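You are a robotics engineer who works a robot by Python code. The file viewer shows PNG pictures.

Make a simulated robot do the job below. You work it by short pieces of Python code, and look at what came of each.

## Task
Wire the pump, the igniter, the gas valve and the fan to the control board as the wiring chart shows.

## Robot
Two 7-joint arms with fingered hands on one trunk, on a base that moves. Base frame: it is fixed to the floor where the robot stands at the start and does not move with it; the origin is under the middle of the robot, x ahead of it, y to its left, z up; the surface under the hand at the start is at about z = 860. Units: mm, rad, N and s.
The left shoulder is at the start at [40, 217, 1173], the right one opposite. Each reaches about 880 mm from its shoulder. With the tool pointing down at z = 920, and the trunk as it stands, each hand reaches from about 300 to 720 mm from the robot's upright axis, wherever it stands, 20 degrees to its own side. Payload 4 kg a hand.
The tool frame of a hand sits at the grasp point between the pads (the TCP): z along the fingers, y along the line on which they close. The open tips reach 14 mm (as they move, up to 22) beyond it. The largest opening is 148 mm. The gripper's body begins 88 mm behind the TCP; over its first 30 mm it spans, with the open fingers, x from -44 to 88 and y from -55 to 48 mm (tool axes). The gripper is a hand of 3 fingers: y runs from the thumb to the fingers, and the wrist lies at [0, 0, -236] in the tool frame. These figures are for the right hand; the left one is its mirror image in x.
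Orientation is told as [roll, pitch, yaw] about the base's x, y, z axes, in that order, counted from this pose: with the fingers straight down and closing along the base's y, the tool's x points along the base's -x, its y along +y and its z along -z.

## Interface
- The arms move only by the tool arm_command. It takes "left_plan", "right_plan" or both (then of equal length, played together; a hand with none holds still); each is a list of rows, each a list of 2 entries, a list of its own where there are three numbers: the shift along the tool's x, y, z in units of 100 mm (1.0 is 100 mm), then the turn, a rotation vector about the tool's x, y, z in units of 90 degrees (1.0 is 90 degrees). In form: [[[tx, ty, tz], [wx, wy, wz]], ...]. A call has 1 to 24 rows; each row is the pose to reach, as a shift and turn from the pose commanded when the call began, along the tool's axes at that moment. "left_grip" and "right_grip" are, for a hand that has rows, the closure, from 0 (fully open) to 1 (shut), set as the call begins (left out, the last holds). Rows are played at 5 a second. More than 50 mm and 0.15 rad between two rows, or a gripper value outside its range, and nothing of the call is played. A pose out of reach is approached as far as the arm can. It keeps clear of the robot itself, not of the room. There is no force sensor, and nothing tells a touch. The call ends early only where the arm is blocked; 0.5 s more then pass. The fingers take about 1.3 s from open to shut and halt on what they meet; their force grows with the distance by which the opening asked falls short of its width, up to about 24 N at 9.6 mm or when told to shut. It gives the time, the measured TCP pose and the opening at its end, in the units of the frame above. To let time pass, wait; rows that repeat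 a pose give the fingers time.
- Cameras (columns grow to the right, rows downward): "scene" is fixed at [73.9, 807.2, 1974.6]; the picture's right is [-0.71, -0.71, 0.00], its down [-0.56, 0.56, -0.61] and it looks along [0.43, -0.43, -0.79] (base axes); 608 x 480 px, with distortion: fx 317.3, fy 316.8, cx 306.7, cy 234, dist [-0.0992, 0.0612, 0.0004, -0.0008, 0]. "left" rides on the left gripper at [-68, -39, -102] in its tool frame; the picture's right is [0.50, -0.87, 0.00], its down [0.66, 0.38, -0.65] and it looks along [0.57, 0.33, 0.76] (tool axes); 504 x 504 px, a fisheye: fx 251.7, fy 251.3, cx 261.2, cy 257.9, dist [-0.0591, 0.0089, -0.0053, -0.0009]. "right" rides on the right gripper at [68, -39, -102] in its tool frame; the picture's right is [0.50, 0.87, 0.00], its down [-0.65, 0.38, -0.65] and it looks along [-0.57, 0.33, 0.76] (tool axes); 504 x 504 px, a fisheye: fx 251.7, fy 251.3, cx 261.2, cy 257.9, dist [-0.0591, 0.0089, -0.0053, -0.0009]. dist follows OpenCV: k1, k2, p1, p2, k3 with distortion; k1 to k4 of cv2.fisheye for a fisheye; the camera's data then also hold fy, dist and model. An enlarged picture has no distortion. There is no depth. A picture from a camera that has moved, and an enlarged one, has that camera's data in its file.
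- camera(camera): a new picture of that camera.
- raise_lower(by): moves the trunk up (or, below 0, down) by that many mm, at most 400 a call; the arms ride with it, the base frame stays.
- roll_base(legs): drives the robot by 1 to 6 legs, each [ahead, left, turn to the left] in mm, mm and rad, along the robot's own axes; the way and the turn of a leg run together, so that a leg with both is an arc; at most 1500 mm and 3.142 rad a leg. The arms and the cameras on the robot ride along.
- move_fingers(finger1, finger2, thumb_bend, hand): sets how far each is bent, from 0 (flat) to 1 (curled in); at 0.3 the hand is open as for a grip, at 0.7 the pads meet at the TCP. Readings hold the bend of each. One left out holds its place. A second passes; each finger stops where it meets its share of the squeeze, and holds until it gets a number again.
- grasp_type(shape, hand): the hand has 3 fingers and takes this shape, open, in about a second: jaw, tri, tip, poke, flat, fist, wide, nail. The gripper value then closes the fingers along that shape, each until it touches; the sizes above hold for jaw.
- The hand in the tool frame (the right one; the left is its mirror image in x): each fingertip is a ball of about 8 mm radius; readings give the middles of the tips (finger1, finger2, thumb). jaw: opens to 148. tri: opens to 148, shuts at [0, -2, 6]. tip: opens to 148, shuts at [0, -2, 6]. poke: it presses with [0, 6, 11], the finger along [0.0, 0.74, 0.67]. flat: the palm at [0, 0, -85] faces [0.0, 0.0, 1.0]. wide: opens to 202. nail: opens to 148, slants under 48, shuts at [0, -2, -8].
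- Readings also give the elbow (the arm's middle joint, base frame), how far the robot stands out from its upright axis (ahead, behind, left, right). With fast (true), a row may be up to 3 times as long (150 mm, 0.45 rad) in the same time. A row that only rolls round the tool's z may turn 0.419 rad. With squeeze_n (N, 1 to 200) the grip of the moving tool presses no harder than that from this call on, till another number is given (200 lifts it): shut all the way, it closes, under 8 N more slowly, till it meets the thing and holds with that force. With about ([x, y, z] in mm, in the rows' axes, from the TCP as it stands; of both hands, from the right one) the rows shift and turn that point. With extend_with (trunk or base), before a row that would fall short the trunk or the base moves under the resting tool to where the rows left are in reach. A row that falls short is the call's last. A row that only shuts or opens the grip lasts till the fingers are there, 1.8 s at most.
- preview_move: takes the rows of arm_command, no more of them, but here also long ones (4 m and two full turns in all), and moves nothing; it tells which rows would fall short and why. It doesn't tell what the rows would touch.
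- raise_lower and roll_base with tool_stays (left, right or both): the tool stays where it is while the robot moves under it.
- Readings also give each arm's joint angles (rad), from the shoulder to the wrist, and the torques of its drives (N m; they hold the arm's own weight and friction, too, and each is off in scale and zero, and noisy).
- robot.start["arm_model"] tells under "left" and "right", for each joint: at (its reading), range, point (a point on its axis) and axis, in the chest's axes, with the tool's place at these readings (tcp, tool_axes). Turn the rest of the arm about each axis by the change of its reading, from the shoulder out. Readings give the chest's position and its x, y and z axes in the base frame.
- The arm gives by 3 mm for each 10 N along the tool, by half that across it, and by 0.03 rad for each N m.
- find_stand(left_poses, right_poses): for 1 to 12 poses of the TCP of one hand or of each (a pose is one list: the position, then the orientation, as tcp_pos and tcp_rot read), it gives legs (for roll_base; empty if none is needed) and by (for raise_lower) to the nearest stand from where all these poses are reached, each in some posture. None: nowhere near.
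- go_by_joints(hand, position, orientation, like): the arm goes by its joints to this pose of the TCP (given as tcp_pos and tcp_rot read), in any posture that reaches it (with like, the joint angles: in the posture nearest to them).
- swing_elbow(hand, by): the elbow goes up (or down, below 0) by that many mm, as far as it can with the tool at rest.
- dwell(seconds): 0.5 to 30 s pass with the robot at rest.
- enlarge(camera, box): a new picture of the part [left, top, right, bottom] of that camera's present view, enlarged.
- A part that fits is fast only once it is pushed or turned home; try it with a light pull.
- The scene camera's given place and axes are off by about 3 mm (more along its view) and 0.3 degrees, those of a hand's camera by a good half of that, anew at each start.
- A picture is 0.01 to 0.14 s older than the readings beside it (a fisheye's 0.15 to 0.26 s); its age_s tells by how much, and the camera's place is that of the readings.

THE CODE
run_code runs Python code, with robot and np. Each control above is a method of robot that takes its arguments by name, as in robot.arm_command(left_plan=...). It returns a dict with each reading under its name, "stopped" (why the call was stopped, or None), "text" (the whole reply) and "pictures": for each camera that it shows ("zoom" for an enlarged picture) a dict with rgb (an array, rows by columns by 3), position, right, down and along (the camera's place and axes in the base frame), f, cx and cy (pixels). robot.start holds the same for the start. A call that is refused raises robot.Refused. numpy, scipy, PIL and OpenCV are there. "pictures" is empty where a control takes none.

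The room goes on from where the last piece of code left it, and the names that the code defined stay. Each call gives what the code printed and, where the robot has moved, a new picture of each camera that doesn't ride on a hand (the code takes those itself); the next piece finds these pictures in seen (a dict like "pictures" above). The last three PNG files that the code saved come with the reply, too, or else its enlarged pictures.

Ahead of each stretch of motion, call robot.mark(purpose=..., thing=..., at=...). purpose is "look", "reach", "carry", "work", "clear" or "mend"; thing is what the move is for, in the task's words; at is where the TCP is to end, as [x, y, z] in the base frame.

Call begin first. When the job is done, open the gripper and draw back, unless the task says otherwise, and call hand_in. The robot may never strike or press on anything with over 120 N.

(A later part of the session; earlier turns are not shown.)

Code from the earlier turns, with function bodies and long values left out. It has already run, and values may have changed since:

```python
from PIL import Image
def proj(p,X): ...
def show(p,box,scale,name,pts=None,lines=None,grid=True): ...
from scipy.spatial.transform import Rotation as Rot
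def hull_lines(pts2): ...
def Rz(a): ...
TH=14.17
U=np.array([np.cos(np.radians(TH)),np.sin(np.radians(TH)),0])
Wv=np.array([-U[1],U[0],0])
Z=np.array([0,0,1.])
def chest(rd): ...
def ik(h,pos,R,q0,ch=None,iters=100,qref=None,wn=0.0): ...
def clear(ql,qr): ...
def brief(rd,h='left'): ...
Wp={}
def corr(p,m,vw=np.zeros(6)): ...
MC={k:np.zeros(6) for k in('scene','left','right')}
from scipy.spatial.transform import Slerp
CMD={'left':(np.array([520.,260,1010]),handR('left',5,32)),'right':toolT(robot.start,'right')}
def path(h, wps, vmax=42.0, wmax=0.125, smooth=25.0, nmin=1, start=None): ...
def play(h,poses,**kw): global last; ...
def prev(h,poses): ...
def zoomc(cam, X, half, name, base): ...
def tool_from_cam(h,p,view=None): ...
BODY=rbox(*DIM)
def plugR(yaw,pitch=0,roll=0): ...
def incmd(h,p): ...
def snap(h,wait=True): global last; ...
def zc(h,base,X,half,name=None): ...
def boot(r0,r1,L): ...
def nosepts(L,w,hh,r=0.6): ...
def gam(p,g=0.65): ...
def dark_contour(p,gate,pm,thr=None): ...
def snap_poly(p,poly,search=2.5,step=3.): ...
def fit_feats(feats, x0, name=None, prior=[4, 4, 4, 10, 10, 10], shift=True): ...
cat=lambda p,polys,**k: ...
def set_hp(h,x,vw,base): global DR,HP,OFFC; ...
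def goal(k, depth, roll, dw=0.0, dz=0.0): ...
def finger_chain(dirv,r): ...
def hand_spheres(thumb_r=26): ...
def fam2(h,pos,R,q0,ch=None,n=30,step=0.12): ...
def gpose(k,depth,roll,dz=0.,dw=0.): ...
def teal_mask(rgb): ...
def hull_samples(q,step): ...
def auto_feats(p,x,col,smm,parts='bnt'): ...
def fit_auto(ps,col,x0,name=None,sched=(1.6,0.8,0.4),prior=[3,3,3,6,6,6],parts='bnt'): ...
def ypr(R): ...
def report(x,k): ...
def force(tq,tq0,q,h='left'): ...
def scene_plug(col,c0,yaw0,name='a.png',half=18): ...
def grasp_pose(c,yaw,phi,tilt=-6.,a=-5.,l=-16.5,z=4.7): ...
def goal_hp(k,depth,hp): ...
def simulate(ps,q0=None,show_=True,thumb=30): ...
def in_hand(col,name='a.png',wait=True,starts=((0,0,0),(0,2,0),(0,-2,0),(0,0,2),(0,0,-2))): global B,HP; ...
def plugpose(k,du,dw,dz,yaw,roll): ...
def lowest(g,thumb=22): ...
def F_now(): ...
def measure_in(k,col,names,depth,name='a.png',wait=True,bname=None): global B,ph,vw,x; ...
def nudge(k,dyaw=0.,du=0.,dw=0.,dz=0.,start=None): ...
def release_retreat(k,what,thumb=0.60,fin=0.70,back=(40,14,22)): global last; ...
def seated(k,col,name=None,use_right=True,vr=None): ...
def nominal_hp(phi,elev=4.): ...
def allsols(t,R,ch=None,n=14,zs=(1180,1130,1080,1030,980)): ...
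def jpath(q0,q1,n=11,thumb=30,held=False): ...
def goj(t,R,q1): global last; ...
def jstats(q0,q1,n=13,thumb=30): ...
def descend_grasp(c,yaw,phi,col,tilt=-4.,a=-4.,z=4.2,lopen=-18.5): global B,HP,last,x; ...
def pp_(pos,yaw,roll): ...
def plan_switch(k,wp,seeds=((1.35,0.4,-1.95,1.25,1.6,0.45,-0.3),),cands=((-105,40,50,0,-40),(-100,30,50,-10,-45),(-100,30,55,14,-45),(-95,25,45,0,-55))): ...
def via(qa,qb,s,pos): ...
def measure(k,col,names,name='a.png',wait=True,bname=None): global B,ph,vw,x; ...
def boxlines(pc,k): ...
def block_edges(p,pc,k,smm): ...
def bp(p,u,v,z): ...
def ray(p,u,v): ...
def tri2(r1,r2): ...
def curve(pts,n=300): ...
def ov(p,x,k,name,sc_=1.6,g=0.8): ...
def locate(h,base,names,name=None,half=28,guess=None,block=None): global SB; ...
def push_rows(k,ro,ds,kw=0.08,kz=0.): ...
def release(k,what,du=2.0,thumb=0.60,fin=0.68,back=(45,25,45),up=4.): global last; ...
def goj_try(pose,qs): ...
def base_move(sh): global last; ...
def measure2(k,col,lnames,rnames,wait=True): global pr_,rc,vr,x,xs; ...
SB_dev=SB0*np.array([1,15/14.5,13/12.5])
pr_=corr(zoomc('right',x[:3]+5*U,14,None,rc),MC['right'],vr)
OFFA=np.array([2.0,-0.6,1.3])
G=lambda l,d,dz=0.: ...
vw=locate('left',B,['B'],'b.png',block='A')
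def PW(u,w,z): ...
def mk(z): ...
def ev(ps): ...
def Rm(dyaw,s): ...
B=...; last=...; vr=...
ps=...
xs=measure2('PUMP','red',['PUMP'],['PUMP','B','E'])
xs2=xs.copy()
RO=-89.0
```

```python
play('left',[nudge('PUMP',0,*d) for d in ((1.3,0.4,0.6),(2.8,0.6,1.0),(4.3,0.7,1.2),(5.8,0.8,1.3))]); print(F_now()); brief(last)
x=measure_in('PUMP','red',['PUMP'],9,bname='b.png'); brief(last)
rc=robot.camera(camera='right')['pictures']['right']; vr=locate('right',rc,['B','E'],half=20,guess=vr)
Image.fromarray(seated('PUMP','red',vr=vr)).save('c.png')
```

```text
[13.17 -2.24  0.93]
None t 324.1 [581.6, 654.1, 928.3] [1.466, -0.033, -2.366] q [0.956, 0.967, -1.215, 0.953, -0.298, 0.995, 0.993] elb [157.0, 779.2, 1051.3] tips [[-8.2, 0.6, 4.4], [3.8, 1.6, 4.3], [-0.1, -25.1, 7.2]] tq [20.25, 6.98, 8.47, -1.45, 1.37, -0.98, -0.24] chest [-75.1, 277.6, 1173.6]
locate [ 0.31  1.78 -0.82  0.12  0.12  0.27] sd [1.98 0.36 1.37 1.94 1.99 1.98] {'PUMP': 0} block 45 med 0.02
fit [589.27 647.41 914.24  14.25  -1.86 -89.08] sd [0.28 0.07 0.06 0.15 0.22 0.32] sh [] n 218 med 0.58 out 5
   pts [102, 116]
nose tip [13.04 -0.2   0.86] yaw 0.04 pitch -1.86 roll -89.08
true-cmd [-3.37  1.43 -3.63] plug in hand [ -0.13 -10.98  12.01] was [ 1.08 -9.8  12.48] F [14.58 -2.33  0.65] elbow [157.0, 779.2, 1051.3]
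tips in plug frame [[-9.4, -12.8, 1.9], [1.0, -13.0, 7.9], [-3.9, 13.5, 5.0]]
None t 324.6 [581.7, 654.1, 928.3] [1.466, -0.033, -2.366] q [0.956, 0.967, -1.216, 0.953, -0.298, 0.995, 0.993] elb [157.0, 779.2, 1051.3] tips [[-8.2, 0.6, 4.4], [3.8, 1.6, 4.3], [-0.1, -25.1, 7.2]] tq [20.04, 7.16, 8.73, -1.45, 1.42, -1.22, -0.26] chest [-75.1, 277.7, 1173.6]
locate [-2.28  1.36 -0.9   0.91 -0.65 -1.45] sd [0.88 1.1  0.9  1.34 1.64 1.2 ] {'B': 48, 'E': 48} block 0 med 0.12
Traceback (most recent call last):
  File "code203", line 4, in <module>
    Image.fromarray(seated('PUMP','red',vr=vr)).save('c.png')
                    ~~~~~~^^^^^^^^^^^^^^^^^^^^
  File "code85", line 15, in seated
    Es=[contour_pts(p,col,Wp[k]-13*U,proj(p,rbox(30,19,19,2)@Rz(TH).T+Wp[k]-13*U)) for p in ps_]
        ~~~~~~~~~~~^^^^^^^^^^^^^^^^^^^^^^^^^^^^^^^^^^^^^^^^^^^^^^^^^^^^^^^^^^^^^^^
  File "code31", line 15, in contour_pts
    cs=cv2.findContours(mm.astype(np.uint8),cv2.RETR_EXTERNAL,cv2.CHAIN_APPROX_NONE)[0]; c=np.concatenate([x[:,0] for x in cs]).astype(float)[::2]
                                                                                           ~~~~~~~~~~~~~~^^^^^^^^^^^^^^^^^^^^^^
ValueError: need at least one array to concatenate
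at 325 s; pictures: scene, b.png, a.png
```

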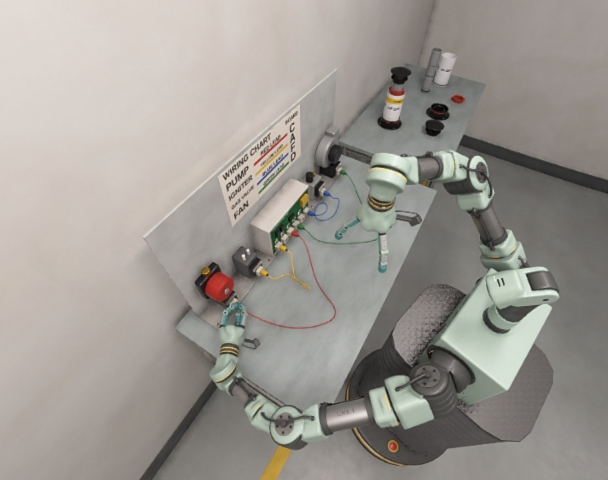

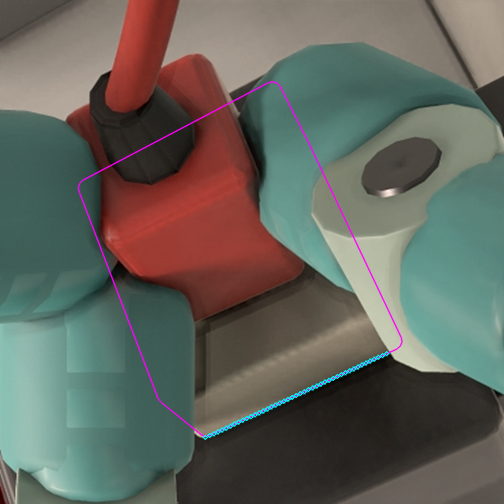

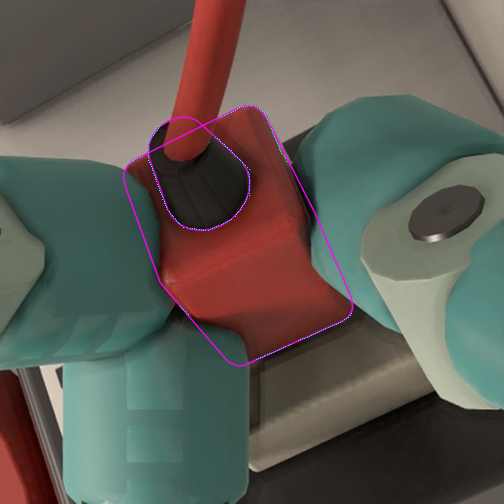

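```python
play('left',[nudge('PUMP',0,1.6,0,0.3)]); print(F_now()); brief(last)
x=measure_in('PUMP','red',['PUMP'],10,name=None); brief(last)
rc=robot.camera(camera='right')['pictures']['right']; vr=locate('right',rc,['B','E'],half=20,guess=np.array([-1.8,1.67,-1.59,1.08,-0.28,-0.99]))
pr_=corr(zoomc('right',Wp['PUMP']-15*U,14,None,rc),MC['right'],np.array([-1.8,1.67,-1.59,1.08,-0.28,-0.99]))
xh=np.r_[Wp['PUMP']-13*U,TH,0,-90]; SB=SB_dev
Rp=plugR(*xh[3:]); L=hull_lines(proj(pr_,BODY@Rp.T+xh[:3]))+hull_lines(proj(pr_,SB@Rz(TH).T+Wp['PUMP']))
a=show(gam(pr_,0.8),(150,170,330,350),4,None,grid=False); b=show(gam(pr_,0.8),(150,170,330,350),4,None,lines=L,grid=False); Image.fromarray(np.hstack([a,b])).save('a.png')
```

```text
[16.4  -2.53  0.43]
None t 325.2 [581.9, 654.1, 928.5] [1.466, -0.035, -2.367] q [0.96, 0.963, -1.218, 0.946, -0.302, 1.0, 0.993] elb [158.0, 779.3, 1051.2] tips [[-8.2, 0.6, 4.4], [3.8, 1.6, 4.3], [-0.1, -25.1, 7.2]] tq [20.99, 6.84, 8.79, -2.08, 1.45, -1.46, -0.3] chest [-75.6, 277.7, 1173.6]
locate [ 0.31  1.83 -0.77  0.14  0.11  0.28] sd [1.98 0.36 1.38 1.94 1.99 1.98] {'PUMP': 0} block 45 med 0.03
fit [589.37 647.38 914.46  14.36  -1.5  -88.92] sd [0.27 0.07 0.05 0.15 0.22 0.32] sh [] n 223 med 0.59 out 6
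   pts [105, 118]
nose tip [13.13 -0.21  0.94] yaw 0.15 pitch -1.5 roll -88.92
true-cmd [-4.59  1.4  -3.71] plug in hand [ -0.36 -10.99  11.89] was [ 1.08 -9.8  12.48] F [17.69 -2.98 -0.04] elbow [157.7, 779.5, 1051.1]
tips in plug frame [[-9.2, -12.8, 1.9], [1.2, -13.0, 8.0], [-3.6, 13.6, 4.9]]
None t 325.7 [582.1, 654.2, 928.5] [1.466, -0.035, -2.367] q [0.96, 0.963, -1.218, 0.942, -0.304, 1.004, 0.993] elb [157.7, 779.5, 1051.1] tips [[-8.2, 0.6, 4.4], [3.8, 1.6, 4.3], [-0.1, -25.1, 7.2]] tq [20.57, 6.6, 8.81, -2.04, 1.48, -1.66, -0.29] chest [-75.3, 278.6, 1173.7]
locate [-2.19  1.41 -0.84  0.91 -0.74 -1.38] sd [0.88 1.1  0.9  1.34 1.64 1.2 ] {'B': 48, 'E': 48} block 0 med 0.14
at 326 s; pictures: scene, a.png
```

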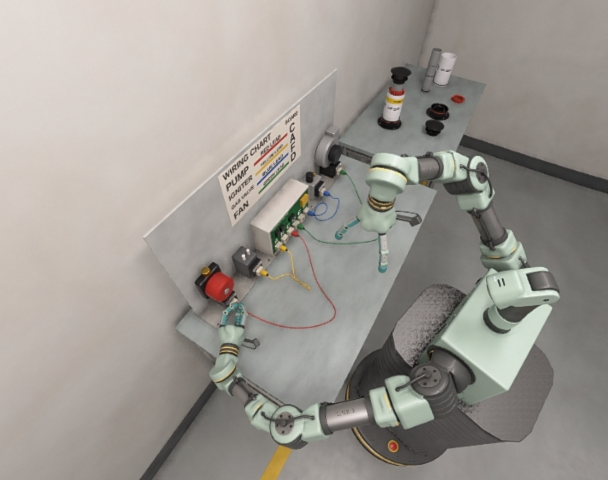

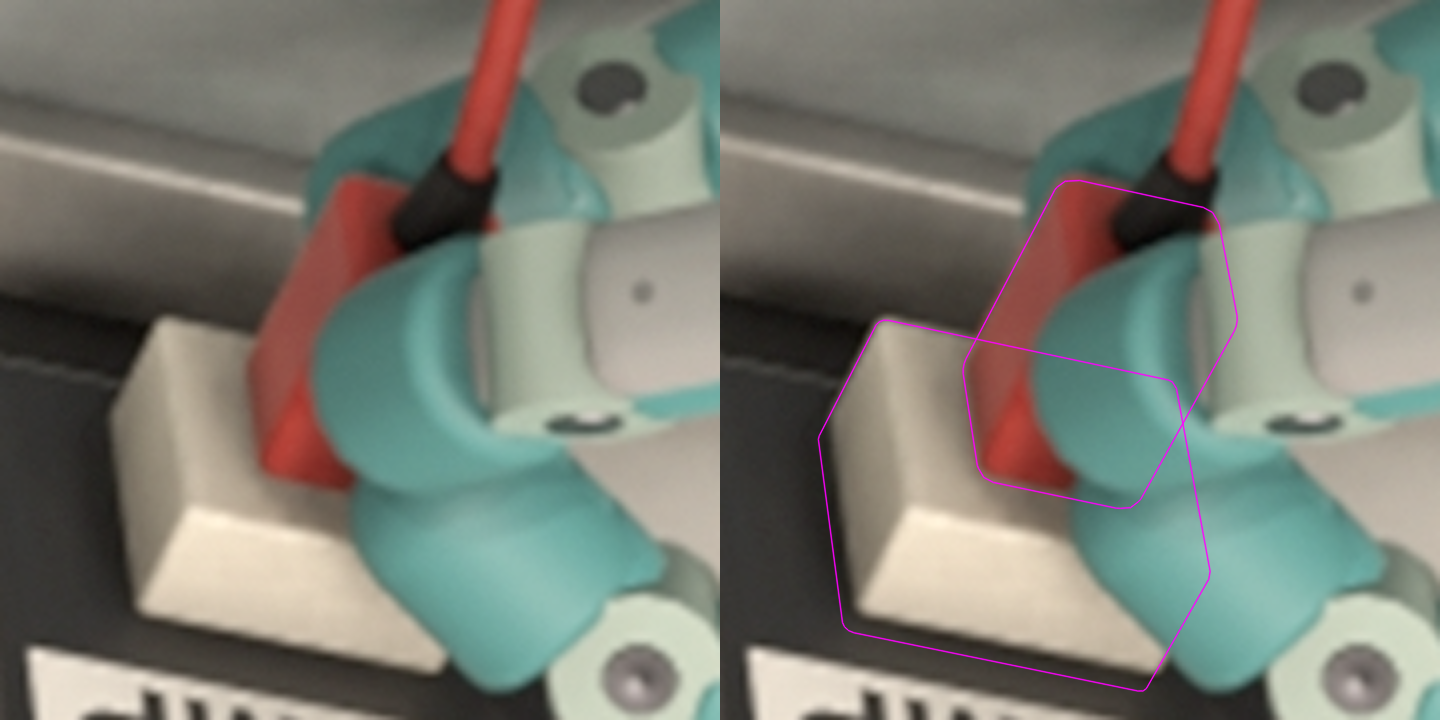

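```python
robot.mark(purpose='work',thing='light pull on the red plug in the pump',at=list(map(float,nudge('PUMP',0,-10.5,-0.3,-1.2)[0])))
play('left',[nudge('PUMP',0,-3,-0.1,-0.3),nudge('PUMP',0,-6,-0.2,-0.7),nudge('PUMP',0,-8.8,-0.3,-1),nudge('PUMP',0,-10.3,-0.3,-1.2)]); print(F_now())
x=measure_in('PUMP','red',['PUMP'],10,bname='b.png'); brief(last)
gC=grasp_pose(Wp['C']-13*U+OFFA,TH,35,0,-6,-18.5,0.); hovC=(gC[0]-48*gC[1][:,2],gC[1])
allsols(*hovC,zs=(1280,1230,1180,1130,1080))
t0,R0n=nudge('PUMP',0,2.5,-0.3); ret=(t0-24*R0n[:,2]-45*U+[0,0,50],R0n); qr=ik('left',*ret,np.array(last['left_joint angles']))[0]; print(qr)
```

```text
[-4.07 -1.47  1.35]
locate [-0.3   2.19  2.89 -0.01 -0.41  0.33] sd [1.46 0.33 0.37 1.97 1.98 1.98] {'PUMP': 0} block 40 med 0.11
fit [587.85 647.45 919.85  14.77  -0.38 -88.95] sd [0.27 0.07 0.06 0.15 0.26 0.34] sh [] n 206 med 0.36 out 3
   pts [97, 109]
nose tip [11.68  0.4   5.87] yaw 0.56 pitch -0.38 roll -88.95
true-cmd [2.2  1.82 2.85] plug in hand [  1.31 -10.9   12.6 ] was [ 1.08 -9.8  12.48] F [-5.43 -1.17  1.54] elbow [146.8, 782.4, 1050.0]
tips in plug frame [[-10.6, -13.3, 2.7], [-0.6, -12.2, 8.1], [-5.0, 13.6, 4.7]]
None t 327.3 [579.8, 653.7, 927.3] [1.472, -0.025, -2.354] q [0.934, 0.99, -1.196, 1.011, -0.274, 0.946, 0.988] elb [146.8, 782.4, 1050.0] tips [[-7.0, 1.4, 3.8], [4.4, 0.7, 4.2], [-0.1, -25.1, 7.2]] tq [14.4, 7.34, 6.19, 2.4, 0.44, 1.53, -0.08] chest [-71.6, 278.7, 1174.0]
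     [ 1.79 -0.24 -2.35  0.77  2.04 -1.13  0.05] [ 311.  388. 1230.]
     [ 1.62 -0.14 -1.8   0.77  1.6  -1.44  0.13] [ 322.  414. 1183.]
     [ 1.41 -0.15 -1.23  0.77  1.17 -1.71  0.07] [ 318.  411. 1127.]
     [ 1.22 -0.31 -0.54  0.77  0.56 -1.85 -0.17] [ 296.  369. 1079.]
    --
     [ 1.78 -0.23 -2.32  0.77 -1.76  1.14  2.58] [ 312.  390. 1228.]
     [ 1.59 -0.14 -1.74  0.77 -2.44  1.48  2.42] [ 323.  415. 1177.]
     [ 1.47 -0.14 -1.39  0.77 -2.84  1.65  2.25] [ 321.  415. 1142.]
    --
     [ 1.23 -0.29 -0.59  0.77  2.58  1.85  1.82] [ 298.  373. 1081.]
    --
[ 0.88  1.22 -1.15  1.37 -0.18  0.79  1.06]
at 327 s; pictures: scene, b.png, a.png
```

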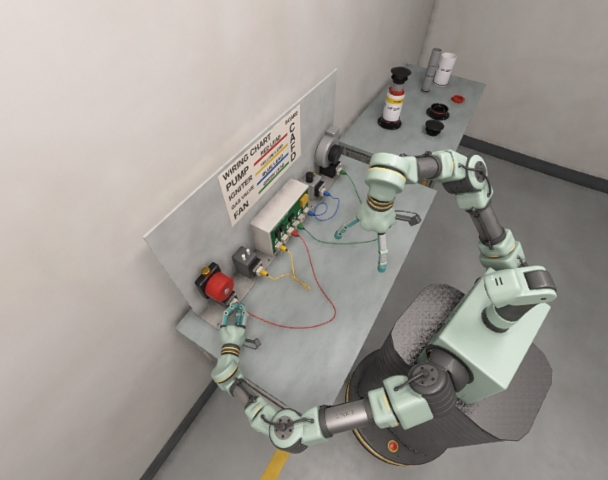

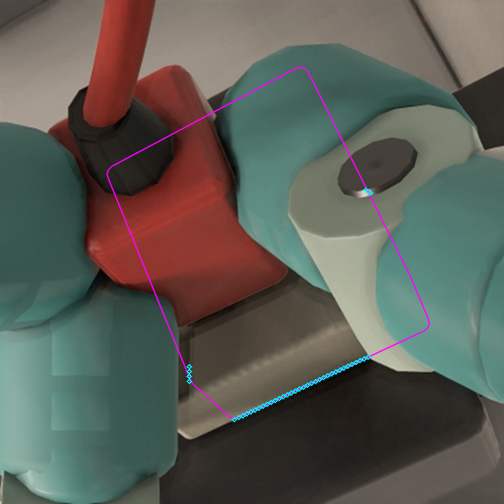

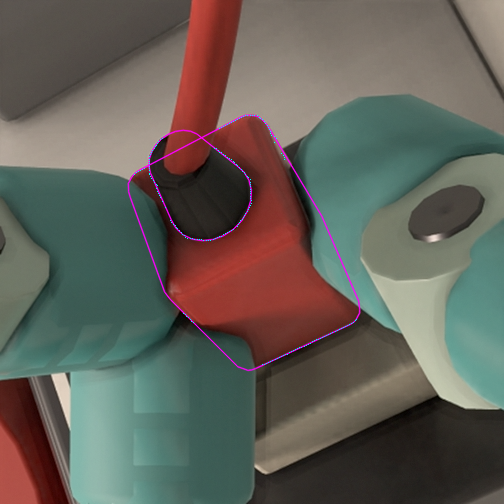

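```python
rows=release('PUMP','red plug in the pump',du=2.5,thumb=0.595,back=(22,42,48))
SH=-290*Wv-3*U
top=(Wp['C']-74*U-17*Wv+[0,0,66]+OFFA-SH,hovC[1])
sl=Slerp([0,1],Rot.from_matrix([rows[-1][1],top[1]]))
ps=path('left',[((rows[-1][0]+top[0])/2-10*U+[0,0,6],Rz(-8)@sl(0.45).as_matrix()),top],start=rows[-1],smooth=25)
qr=simulate(rows,thumb=28); qt=simulate(ps,qr,thumb=28); prev('left',rows+ps); print('arm clearance',clear(qt,np.array(last['right_joint angles'])))
c0,Rc0=chest(last); print(ik('left',*gC,qt,(c0+SH,Rc0)))
```

```text
released [[-10.2, 4.3, 5.3], [7.3, 2.0, 5.4], [0.2, -31.3, 6.9]] [ 0.63 -1.46 -1.12]
[576. 655. 933.] [ 0.94  0.98 -1.2   0.99 -0.28  0.97  0.99] 0.0 elb [ 150.  783. 1050.] low 875.0 front 4.0
[566. 663. 936.] [ 0.93  1.02 -1.19  1.02 -0.28  0.97  0.98] 0.0 elb [ 141.  790. 1053.] low 877.0 front -4.0
[545. 660. 952.] [ 0.9   1.11 -1.18  1.18 -0.23  0.88  1.02] 0.0 elb [ 116.  809. 1065.] low 894.0 front -25.0
[524. 658. 979.] [ 0.89  1.2  -1.16  1.34 -0.19  0.8   1.06] 0.0 elb [  91.  825. 1084.] low 921.0 front -46.0
[524. 653. 980.] [ 0.93  1.21 -1.19  1.37 -0.24  0.77  1.1 ] 0.0 elb [  92.  826. 1090.] low 923.0 front -47.0
[525. 643. 981.] [ 1.02  1.22 -1.27  1.41 -0.35  0.71  1.2 ] 0.0 elb [  96.  828. 1101.] low 928.0 front -48.0
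[527. 631. 982.] [ 1.15  1.23 -1.37  1.47 -0.52  0.64  1.34] 0.0 elb [ 102.  828. 1117.] low 935.0 front -50.0
[528. 619. 983.] [ 1.29  1.22 -1.5   1.52 -0.71  0.6   1.51] 0.0 elb [ 109.  827. 1133.] low 943.0 front -51.0
[530. 606. 985.] [ 1.44  1.2  -1.64  1.57 -0.92  0.58  1.69] 0.0 elb [ 119.  825. 1151.] low 948.0 front -53.0
[531. 594. 986.] [ 1.59  1.17 -1.78  1.62 -1.13  0.57  1.88] 0.0 elb [ 131.  819. 1170.] low 950.0 front -54.0
[534. 583. 986.] [ 1.73  1.12 -1.93  1.67 -1.37  0.57  2.12] 0.0 elb [ 144.  812. 1193.] low 952.0 front -55.0
[538. 574. 985.] [ 1.85  1.06 -2.06  1.71 -1.61  0.59  2.37] 0.0 elb [ 160.  800. 1216.] low 954.0 front -54.0
[542. 564. 984.] [ 1.93  0.98 -2.15  1.75 -1.83  0.65  2.57] 0.0 elb [ 178.  784. 1238.] low 956.0 front -53.0
[546. 555. 984.] [ 1.98  0.89 -2.21  1.77 -1.99  0.75  2.71] 0.0 elb [ 196.  764. 1256.] low 958.0 front -51.0
[550. 546. 983.] [ 2.01  0.8  -2.25  1.77 -2.11  0.86  2.79] 0.0 elb [ 215.  740. 1272.] low 960.0 front -50.0
[554. 536. 982.] [ 2.03  0.69 -2.29  1.77 -2.18  0.96  2.83] 0.0 elb [ 235.  711. 1287.] low 963.0 front -49.0
[558. 529. 982.] [ 2.05  0.61 -2.32  1.75 -2.21  1.05  2.85] 0.0 elb [ 249.  685. 1298.] low 962.0 front -48.0
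[559. 525. 981.] [ 2.05  0.56 -2.33  1.74 -2.22  1.08  2.85] 0.0 elb [ 256.  671. 1302.] low 962.0 front -47.0
every row is in reach
left fingertips at the last pose, as now bent (base frame): [[555.0, 520.0, 972.0], [568.0, 524.0, 981.0], [555.0, 556.0, 976.0]]
arm clearance 101.29539791602454
(array([ 1.86,  0.51, -2.32,  1.48, -2.2 ,  0.95,  2.79]), np.float64(9.357309974793045e-08), np.float64(3.887923493832166e-10))
at 329 s; pictures: scene
```

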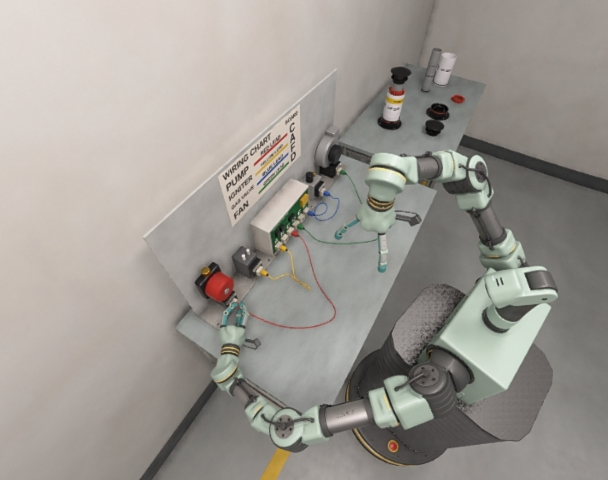

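```python
play('left',rows); brief(last)
robot.mark(purpose='reach',thing='red plug in socket C, to press it home',at=list(map(float,gC[0])))
if play('left',ps):
    brief(last)
    rc=robot.camera(camera='right')['pictures']['right']; vr=locate('right',rc,['B','E'],half=20,guess=np.array([-1.8,1.67,-1.59,1.08,-0.28,-0.99]))
    try: Image.fromarray(seated('PUMP','red',vr=vr)).save('c.png')
    except Exception as ex: print('seated failed',ex)
    base_move(SH)
    if not last['stopped']:
        play('left',path('left',[hovC],vmax=25)); brief(last)
        last=robot.move_fingers(finger1=0.705,finger2=0.705,thumb_bend=0.57,hand='left')
        B=snap('left',False); vw=locate('left',B,['B','E'],'b.png',block='C')
        ph=corr(zc('left',B,Wp['C']-13*U,36,'h2'),MC['left'],vw)
        xC=fit_auto([ph],'red',np.r_[Wp['C']-13.5*U,TH-1,-1,-90],'a.png',sched=(1.5,0.8,0.4),parts='bt'); report(xC,'C')
        tt,Rt=tool_from_cam('left',B); tt=tt+vw[:3]; print('cmd-true',CMD['left'][0]-tt)
```

```text
None t 331.3 [523.1, 658.9, 979.1] [1.471, -0.027, -2.358] q [0.881, 1.218, -1.155, 1.368, -0.187, 0.787, 1.065] elb [86.8, 828.0, 1086.4] tips [[-9.6, 4.9, 6.1], [10.5, 5.8, 4.9], [0.0, -28.6, 6.6]] tq [12.77, 9.55, 7.19, 0.44, 0.37, 0.51, -0.12] chest [-71.6, 279.4, 1174.7]
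None t 335.3 [559.6, 524.7, 981.2] [0.007, 0.608, -2.894] q [1.929, 0.658, -2.096, 1.765, -2.354, 1.297, 2.71] elb [251.1, 694.1, 1263.6] tips [[-9.6, 4.9, 6.1], [10.5, 5.8, 4.9], [0.0, -28.6, 6.6]] tq [18.07, -3.07, 7.11, -1.76, -0.6, -0.17, -0.08] chest [-71.8, 278.7, 1169.7]
locate [-1.71  1.75 -1.4   0.86 -0.78 -0.66] sd [0.88 1.09 0.9  1.34 1.64 1.2 ] {'B': 48, 'E': 48} block 0 med 0.15
seated failed need at least one array to concatenate
None t 338.2 [627.7, 243.0, 981.4] [0.006, 0.608, -2.893] q [1.929, 0.658, -2.096, 1.766, -2.356, 1.297, 2.712] elb [323.7, 414.5, 1264.4] tips [[-9.6, 4.9, 6.1], [10.5, 5.8, 4.9], [0.0, -28.6, 6.6]] tq [18.62, -3.85, 6.85, -2.3, -0.47, -0.1, -0.14] chest [-2.6, -4.0, 1170.1]
base [-78.0, 277.1, 0.002] -> [-2.6, -8.9, 0.003] stopped None
None t 339.5 [650.8, 250.5, 959.0] [0.004, 0.61, -2.894] q [1.859, 0.642, -2.084, 1.66, -2.353, 1.236, 2.677] elb [327.9, 407.3, 1242.0] tips [[-9.6, 4.9, 6.1], [10.5, 5.8, 4.9], [0.0, -28.6, 6.6]] tq [19.22, -1.98, 6.81, -1.82, -0.54, -0.17, -0.14] chest [-2.4, -5.4, 1170.9]
locate [-1.8   1.01 -1.86 -1.33 -0.42  0.96] sd [0.23 0.36 0.34 1.47 1.84 1.75] {'B': 48, 'E': 0} block 136 med 0.16
fit [681.1  275.33 912.93  13.37  -2.26 -90.2 ] sd [0.22 0.02 0.13 0.08 0.15 0.18] sh [] n 416 med 0.56 out 0
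   pts [300, 116]
nose tip [10.71 -0.34 -0.32] yaw -0.84 pitch -2.26 roll -90.2
cmd-true [ 1.84 -0.77  1.18]
at 340 s; pictures: scene, b.png, a.png
```

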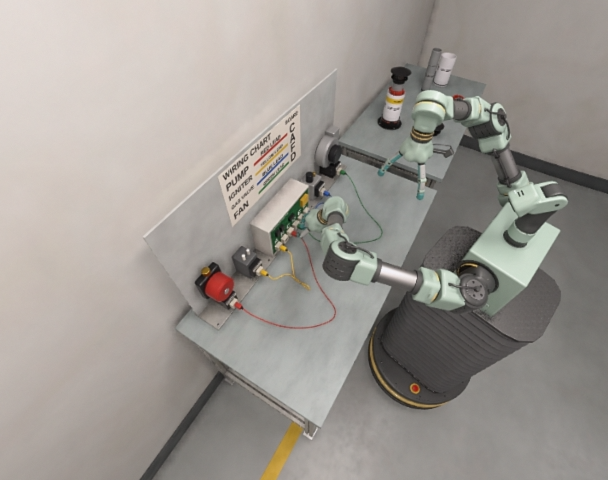

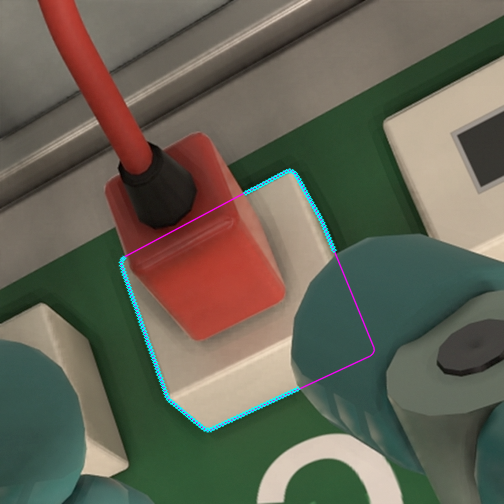

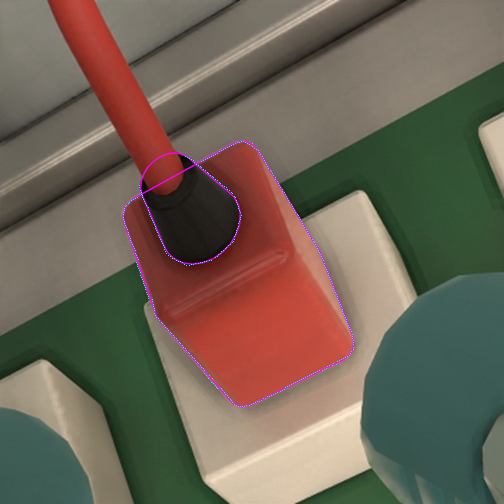

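```python
OFFC=CMD['left'][0]-tt; cC_=xC[:3]-0.6*U+0.5*Z+OFFC
G=lambda l,d,dz=0.:(lambda g:(g[0]-d*g[1][:,2],g[1]))(grasp_pose(cC_,TH,35,0,-5.5,l,0.6+dz))
ps=path('left',[G(-17.5,16),G(-17,3),G(-14,0),G(-11.3,0)],vmax=14,smooth=2); simulate(ps,thumb=34)
play('left',ps[:-1],squeeze_n=200); tq0=np.array(last['left_joint torques']); play('left',ps[-1:]); brief(last)
last=robot.move_fingers(finger1=0.72,finger2=0.72,thumb_bend=0.8,hand='left'); brief(last); print(F_now())
t,R=CMD['left']; HP=(R.T@(cC_-t),R.T@plugR(TH,0,-90))
robot.mark(purpose='work',thing='press the red plug home in C',at=list(map(float,nudge('C',0,8.5,0,0.6)[0])))
play('left',[nudge('C',0,2.2,-0.1,0.3),nudge('C',0,4.4,-0.2,0.5),nudge('C',0,6.4,-0.3,0.6),nudge('C',0,8,-0.4,0.6)]); brief(last); print(F_now())
B=snap('left'); vw=locate('left',B,['B'],'b.png',block='C')
ph=corr(zc('left',B,Wp['C']-13*U,46,'h2'),MC['left'],vw)
x=fit_auto([ph],'red',np.r_[Wp['C']-13*U,TH,-1,-90],'a.png',sched=(2,1,0.5,0.3),parts='bt'); report(x,'C'); print(F_now()); brief(last)
```

```text
[653. 252. 956.] [ 1.84  0.64 -2.08  1.63 -2.35  1.22  2.67] 0.0 elb [ 335.  406. 1240.] low 936.0 front -23.0
[658. 254. 948.] [ 1.82  0.63 -2.08  1.6  -2.35  1.2   2.67] 0.0 elb [ 338.  404. 1234.] low 928.0 front -18.0
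[665. 256. 939.] [ 1.8   0.62 -2.08  1.57 -2.35  1.18  2.66] 0.0 elb [ 341.  401. 1227.] low 919.0 front -11.0
[671. 258. 929.] [ 1.77  0.61 -2.08  1.53 -2.35  1.16  2.65] 0.0 elb [ 344.  398. 1219.] low 909.0 front -4.0
[676. 261. 922.] [ 1.75  0.61 -2.08  1.5  -2.35  1.14  2.65] 0.0 elb [ 346.  397. 1214.] low 902.0 front 1.0
[676. 265. 920.] [ 1.75  0.62 -2.08  1.5  -2.35  1.13  2.64] 0.0 elb [ 344.  399. 1213.] low 900.0 front 2.0
None t 342.7 [676.6, 264.2, 918.8] [0.004, 0.61, -2.894] q [1.751, 0.62, -2.063, 1.515, -2.356, 1.145, 2.641] elb [342.5, 402.3, 1212.8] tips [[-8.1, 5.8, 5.5], [7.3, 4.9, 5.4], [-0.6, -33.5, 6.4]] tq [20.02, -0.83, 6.36, -1.88, -0.53, -0.02, -0.16] chest [-2.5, -5.7, 1170.9]
None t 344.0 [676.6, 264.7, 918.5] [0.003, 0.61, -2.894] q [1.751, 0.618, -2.063, 1.513, -2.356, 1.147, 2.641] elb [342.5, 402.3, 1212.8] tips [[-6.6, 2.9, 3.7], [7.5, 3.6, 5.0], [0.3, -22.7, 7.8]] tq [20.63, -2.67, 7.05, -1.68, -0.51, -0.35, -0.18] chest [-2.3, -5.4, 1170.9]
[-0.48 -0.27  0.74]
None t 345.2 [678.0, 265.5, 919.4] [0.004, 0.601, -2.887] q [1.744, 0.609, -2.058, 1.482, -2.33, 1.145, 2.618] elb [346.6, 397.7, 1209.8] tips [[-7.1, 2.9, 3.0], [5.2, 2.9, 4.5], [0.3, -24.7, 8.5]] tq [23.45, -1.55, 7.94, -6.13, -2.51, -1.73, -0.35] chest [-5.3, -5.4, 1170.6]
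[14.2  -1.34 -0.88]
locate [-1.69  1.12 -1.13 -1.15 -0.67  0.55] sd [0.51 0.33 0.34 1.67 1.86 1.96] {'B': 48} block 48 med 0.13
fit [680.18 276.12 913.66  10.16  -1.49 -92.73] sd [0.3  0.04 0.12 0.18 0.15 0.38] sh [] n 194 med 0.5 out 2
   pts [99, 95]
nose tip [ 9.97 -0.64  0.1 ] yaw -4.05 pitch -1.49 roll -92.73
[14.61 -1.16 -1.06]
None t 345.7 [678.4, 265.4, 919.4] [0.006, 0.601, -2.887] q [1.742, 0.607, -2.056, 1.48, -2.328, 1.145, 2.616] elb [345.4, 398.6, 1209.0] tips [[-7.1, 2.9, 3.0], [5.2, 2.9, 4.5], [0.3, -24.7, 8.5]] tq [23.63, -1.56, 7.6, -6.04, -2.6, -1.72, -0.3] chest [-5.3, -5.3, 1170.6]
at 346 s; pictures: scene, b.png, a.png
```

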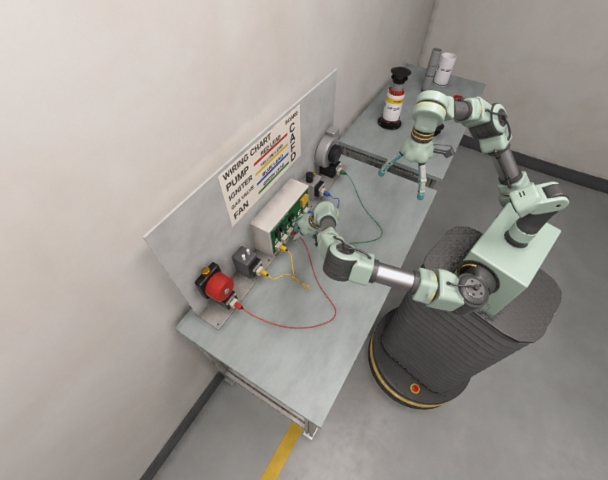

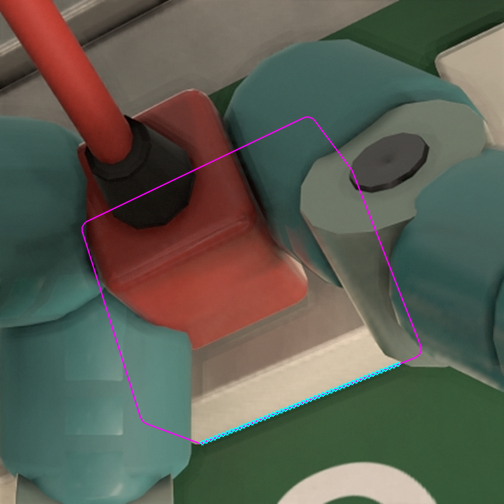

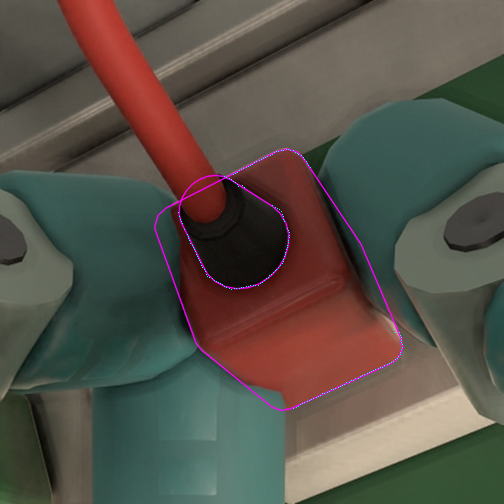

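```python
play('left',[nudge('C',0,0.3,-1.4,0.3),nudge('C',0,0.7,-2.6,0.6)]); brief(last); print(F_now())
B=snap('left'); vw=locate('left',B,['B'],'b.png',block='C')
ph=corr(zc('left',B,Wp['C']-13*U,46,'h2'),MC['left'],vw)
x=fit_auto([ph],'red',np.r_[Wp['C']-13*U,TH-1,-1,-91],'a.png',sched=(2,1,0.5,0.3),parts='bt'); report(x,'C'); print(F_now()); brief(last)
```

```text
None t 346.2 [678.9, 263.8, 918.9] [0.003, 0.597, -2.884] q [1.742, 0.606, -2.056, 1.477, -2.328, 1.147, 2.615] elb [345.6, 396.6, 1212.0] tips [[-6.9, 0.6, 4.1], [5.4, 2.9, 4.0], [0.3, -24.7, 8.5]] tq [24.58, -2.12, 8.64, -5.86, -2.6, -1.99, -0.34] chest [-5.3, -5.1, 1170.6]
[13.91 -2.34  0.7 ]
locate [-1.78  0.42  0.01 -0.47 -0.41  0.31] sd [0.51 0.33 0.34 1.65 1.85 1.96] {'B': 48} block 48 med 0.13
fit [680.38 276.22 913.79  10.31  -1.35 -92.8 ] sd [0.29 0.04 0.12 0.17 0.15 0.37] sh [] n 200 med 0.46 out 3
   pts [101, 99]
nose tip [10.19 -0.53  0.17] yaw -3.9 pitch -1.35 roll -92.8
[14.89 -3.13  0.84]
None t 346.7 [679.4, 263.5, 919.0] [0.002, 0.6, -2.884] q [1.742, 0.602, -2.056, 1.475, -2.327, 1.148, 2.615] elb [344.8, 397.3, 1212.0] tips [[-6.9, 0.6, 4.1], [4.5, 2.1, 2.4], [0.3, -24.7, 8.5]] tq [25.04, -2.45, 8.84, -5.7, -2.77, -2.22, -0.34] chest [-5.2, -4.9, 1170.6]
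at 347 s; pictures: scene, b.png, a.png
```

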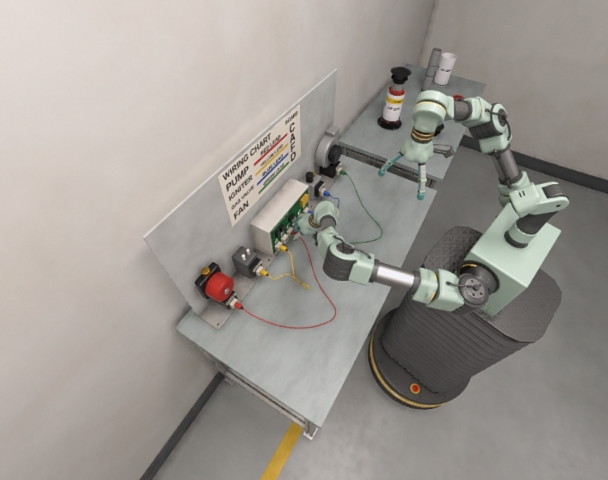

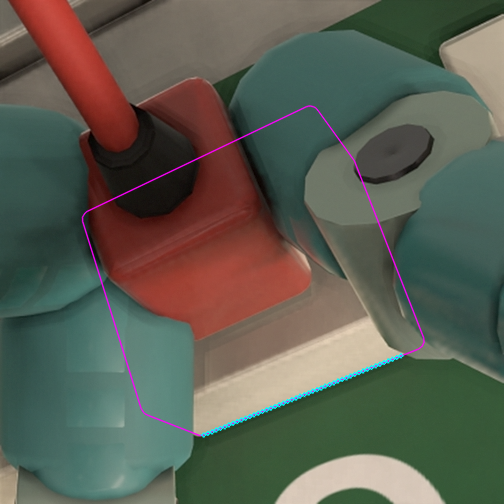

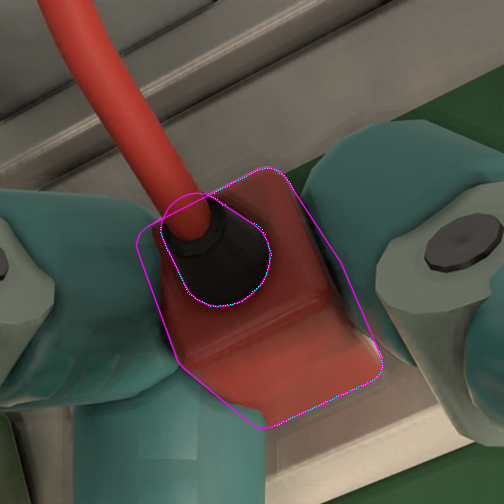

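```python
play('left',[nudge('C',1.5,0,-0.7,0),nudge('C',3,0,-1.4,0)]); brief(last); print(F_now())
B=snap('left'); vw=locate('left',B,['B'],'b.png',block='C')
ph=corr(zc('left',B,Wp['C']-13*U,46,'h2'),MC['left'],vw)
x=fit_auto([ph],'red',np.r_[Wp['C']-13*U,TH-1,-1,-91],'a.png',sched=(2,1,0.5,0.3),parts='bt'); report(x,'C'); print(F_now()); brief(last)
```

```text
None t 347.4 [680.8, 261.9, 919.8] [0.007, 0.599, -2.836] q [1.761, 0.574, -2.091, 1.461, -2.311, 1.154, 2.667] elb [348.6, 387.6, 1214.1] tips [[-7.6, -0.5, 4.7], [5.1, 1.0, 2.5], [-0.6, -25.1, 8.2]] tq [25.48, -3.52, 8.66, -5.14, -2.54, -2.51, -0.29] chest [-3.2, -5.8, 1168.8]
[14.34 -4.89  0.41]
locate [-1.14 -0.98 -1.   -0.92 -0.54  0.19] sd [0.51 0.35 0.34 1.66 1.86 1.96] {'B': 48} block 49 med 0.1
fit [680.69 275.64 913.72  12.2   -1.43 -92.75] sd [0.29 0.05 0.12 0.17 0.15 0.36] sh [] n 200 med 0.34 out 4
   pts [101, 99]
nose tip [10.39 -0.41  0.14] yaw -2.0 pitch -1.43 roll -92.75
[14.42 -4.99  0.57]
None t 347.9 [681.0, 261.8, 919.9] [0.007, 0.599, -2.834] q [1.763, 0.574, -2.093, 1.459, -2.309, 1.155, 2.67] elb [347.9, 383.7, 1216.6] tips [[-7.2, 0.6, 3.1], [5.1, 1.0, 2.5], [-0.6, -25.1, 8.2]] tq [25.15, -3.44, 8.99, -4.91, -2.61, -2.53, -0.34] chest [-3.2, -5.7, 1168.8]
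at 348 s; pictures: scene, b.png, a.png
```

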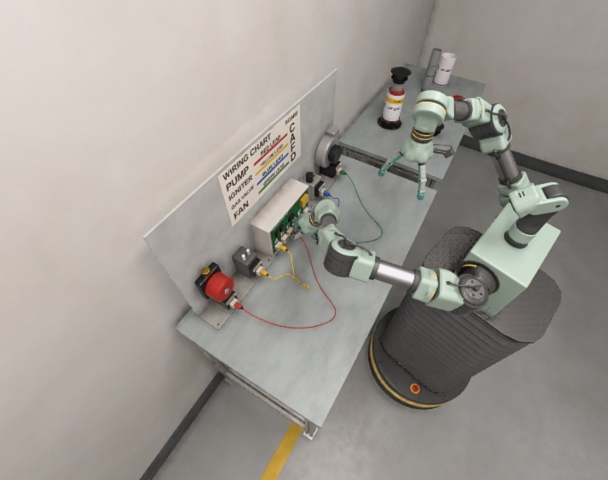

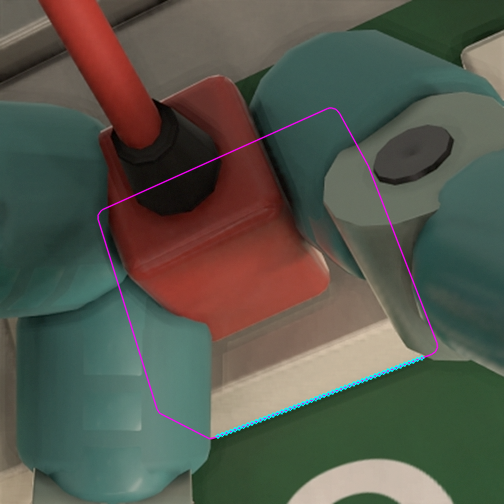

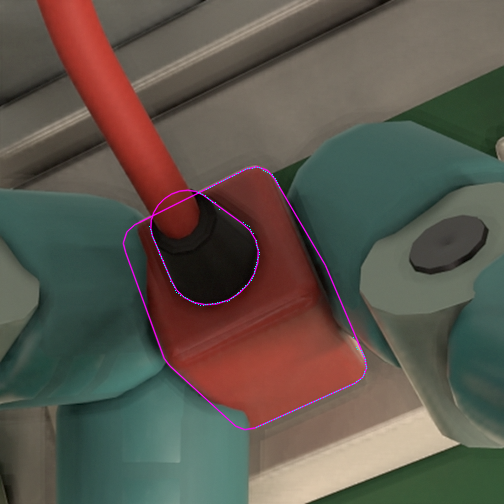

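```python
play('left',[nudge('C',2,0,-0.4,0.2)]); print(F_now())
B=snap('left'); vw=locate('left',B,['B'],None,block='C')
ph=corr(zc('left',B,Wp['C']-13*U,46,'h2'),MC['left'],vw)
x=fit_auto([ph],'red',np.r_[Wp['C']-13*U,TH-1,-1,-91],None,sched=(2,1,0.5,0.3),parts='bt'); report(x,'C'); print(F_now())
t0,R0n=nudge('C',0,-7.3,1.8,-0.2)
endp=(PW(-215,-95,1075),R0n)
robot.mark(purpose='clear',thing='red plug in C',at=list(map(float,endp[0])))
play('left',[nudge('C',0,-4,0.9,-0.1),(t0,R0n)]); print(F_now())
last=robot.move_fingers(finger1=0.69,finger2=0.69,thumb_bend=0.56,hand='left'); brief(last)
ps=[(t0-1.5*Wv-2*R0n[:,2],R0n)]; ps+=path('left',[(t0-2.5*Wv-34*R0n[:,2],R0n)],start=ps[0],vmax=20)
play('left',ps); brief(last)
B=snap('left'); vw=locate('left',B,['B','E'],'b.png',block='C')
ph=corr(zc('left',B,Wp['C']-13*U,36,'h2'),MC['left'],vw)
xC2=fit_auto([ph],'red',np.r_[Wp['C']-13*U,TH-1,-1,-90],'a.png',sched=(1.5,0.8,0.4),parts='bt'); report(xC2,'C')
ps=path('left',[endp]); q_=simulate(ps,thumb=34); print(clear(q_,np.array(last['right_joint angles'])))
```

```text
[15.3  -5.84 -0.46]
locate [-0.71  0.85 -0.22 -0.11 -0.17  0.13] sd [0.46 0.35 0.33 1.63 1.84 1.93] {'B': 48} block 53 med 0.03
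fit [681.27 275.34 913.53  13.61  -1.33 -92.66] sd [0.28 0.06 0.12 0.16 0.15 0.34] sh [] n 206 med 0.25 out 4
   pts [103, 103]
nose tip [10.88 -0.28 -0.09] yaw -0.6 pitch -1.33 roll -92.66
[14.58 -5.15  0.35]
[ 0.94 -1.48  1.35]
None t 351.3 [680.8, 259.5, 920.3] [0.007, 0.61, -2.808] q [1.768, 0.569, -2.094, 1.484, -2.346, 1.185, 2.716] elb [349.2, 386.0, 1215.6] tips [[-10.4, 2.5, 4.9], [5.7, -0.5, 5.1], [-0.1, -39.0, 8.2]] tq [20.08, -0.67, 5.56, -2.6, -0.48, 0.49, -0.12] chest [-3.0, -4.7, 1169.6]
None t 352.5 [662.2, 253.5, 948.9] [0.006, 0.608, -2.807] q [1.836, 0.593, -2.094, 1.587, -2.354, 1.26, 2.733] elb [341.7, 394.2, 1237.3] tips [[-8.8, 4.5, 6.2], [9.7, 4.6, 5.2], [-0.7, -34.0, 5.5]] tq [20.32, -2.79, 6.73, -2.43, -0.42, -0.08, -0.19] chest [-3.5, -4.2, 1169.6]
locate [-0.51 -0.54 -0.85 -1.31 -0.79  0.58] sd [0.22 0.34 0.32 1.46 1.83 1.82] {'B': 48, 'E': 0} block 143 med 0.24
fit [681.01 275.56 913.8   13.25  -0.33 -92.22] sd [0.22 0.04 0.12 0.08 0.14 0.19] sh [] n 409 med 0.68 out 7
   pts [294, 115]
nose tip [10.69 -0.15 -0.22] yaw -0.95 pitch -0.33 roll -92.22
[648. 250. 958.] [ 1.86  0.6  -2.1   1.63 -2.36  1.29  2.75] 0.0 elb [ 339.  397. 1245.] low 939.0 front -27.0
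[622. 245. 977.] [ 1.92  0.63 -2.11  1.76 -2.38  1.35  2.79] 0.0 elb [ 329.  406. 1262.] low 957.0 front -53.0
[ 590.  239. 1000.] [ 2.    0.66 -2.11  1.89 -2.39  1.43  2.83] 0.0 elb [ 315.  415. 1282.] low 981.0 front -86.0
[ 558.  233. 1024.] [ 2.08  0.68 -2.11  2.02 -2.38  1.5   2.86] 0.0 elb [ 302.  422. 1301.] low 1004.0 front -119.0
[ 525.  226. 1047.] [ 2.15  0.7  -2.1   2.13 -2.35  1.57  2.89] 0.0 elb [ 288.  426. 1320.] low 1027.0 front -152.0
[ 499.  221. 1066.] [ 2.21  0.71 -2.08  2.21 -2.32  1.62  2.9 ] 0.0 elb [ 277.  429. 1335.] low 1046.0 front -179.0
[ 486.  219. 1075.] [ 2.24  0.71 -2.07  2.24 -2.3   1.65  2.91] 0.0 elb [ 271.  429. 1342.] low 1055.0 front -192.0
-18.9864411375855
at 353 s; pictures: scene, b.png, a.png
```

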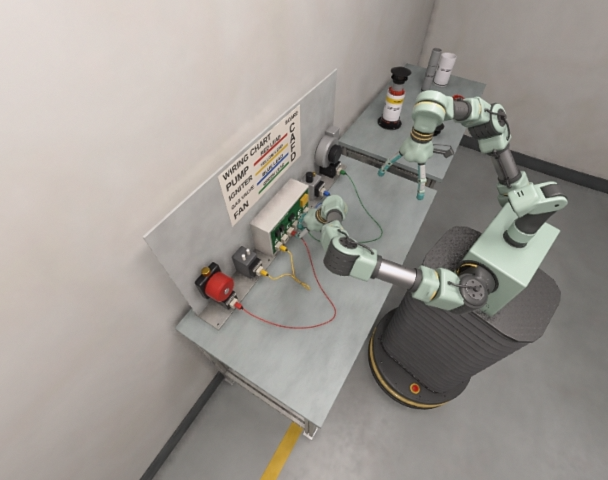

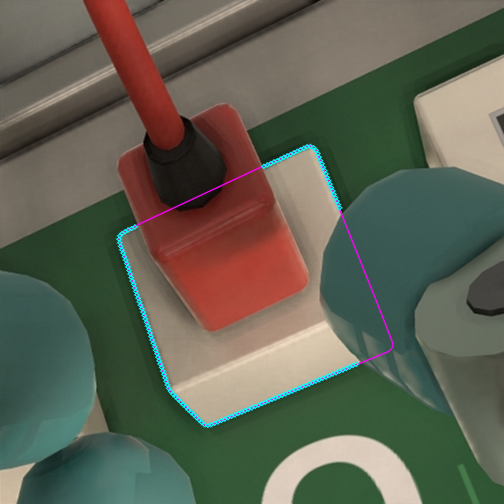

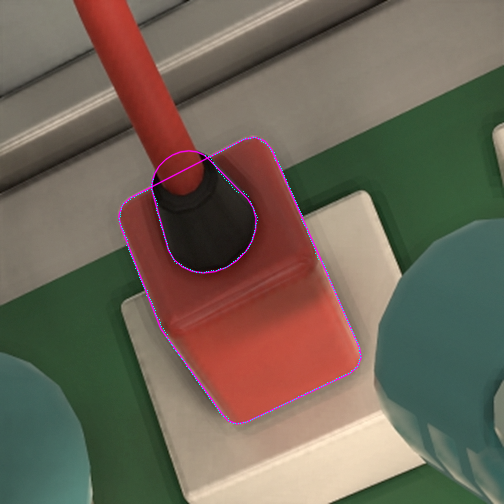

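```python
qrt=np.array(last['right_joint angles']); print('now',clear(np.array(last['left_joint angles']),qrt))
endp=(PW(-195,40,1030),Rz(-12)@R0n); ps=path('left',[endp])
q=np.array(last['left_joint angles'])
for t_,R_ in ps:
    q=ik('left',t_,R_,q)[0]; print(t_.round(),q,round(clear(q,qrt)))
prev('left',ps)
```

```text
now 135.02809433824928
[649. 259. 954.] [ 1.85  0.62 -2.1   1.63 -2.36  1.26  2.73] 136
[626. 272. 964.] [ 1.9   0.7  -2.12  1.74 -2.38  1.28  2.73] 131
[596. 288. 977.] [ 1.96  0.79 -2.14  1.87 -2.4   1.29  2.71] 123
[567. 304. 990.] [ 2.03  0.89 -2.16  1.99 -2.41  1.31  2.68] 120
[ 537.  320. 1002.] [ 2.1   0.98 -2.19  2.09 -2.41  1.33  2.62] 123
[ 508.  336. 1015.] [ 2.18  1.09 -2.21  2.18 -2.39  1.35  2.54] 131
[ 484.  348. 1025.] [ 2.25  1.18 -2.23  2.24 -2.37  1.38  2.45] 142
[ 473.  355. 1030.] [ 2.29  1.22 -2.24  2.27 -2.36  1.4   2.4 ] 148
every row is in reach
left fingertips at the last pose, as now bent (base frame): [[470.0, 350.0, 1019.0], [485.0, 351.0, 1030.0], [473.0, 389.0, 1024.0]]
at 353 s; pictures: scene
```

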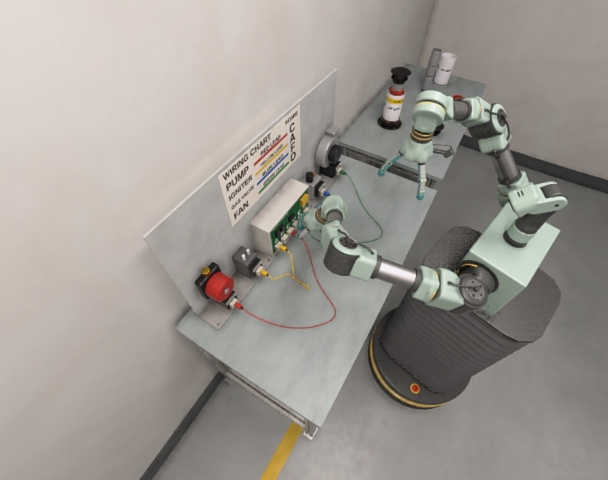

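```python
robot.mark(purpose='clear',thing='hands clear of the wiring',at=list(map(float,endp[0])))
import inspect
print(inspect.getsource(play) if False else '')
print(endp[0], len(ps))
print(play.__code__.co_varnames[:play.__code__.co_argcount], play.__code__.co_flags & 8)
```

```text
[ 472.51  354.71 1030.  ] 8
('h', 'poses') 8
at 353 s; pictures: none, as the robot has not moved
```

```python
for p in ps: print(np.round(p[0],0))
r=play('left',ps[:3])
r=play('left',ps[3:],left_grip=0.0)
print(r['text'][:900] if isinstance(r,dict) else r)
```

```text
[649. 259. 954.]
[626. 272. 964.]
[596. 288. 977.]
[567. 304. 990.]
[ 537.  320. 1002.]
[ 508.  336. 1015.]
[ 484.  348. 1025.]
[ 473.  355. 1030.]
True
at 356 s; pictures: scene
```

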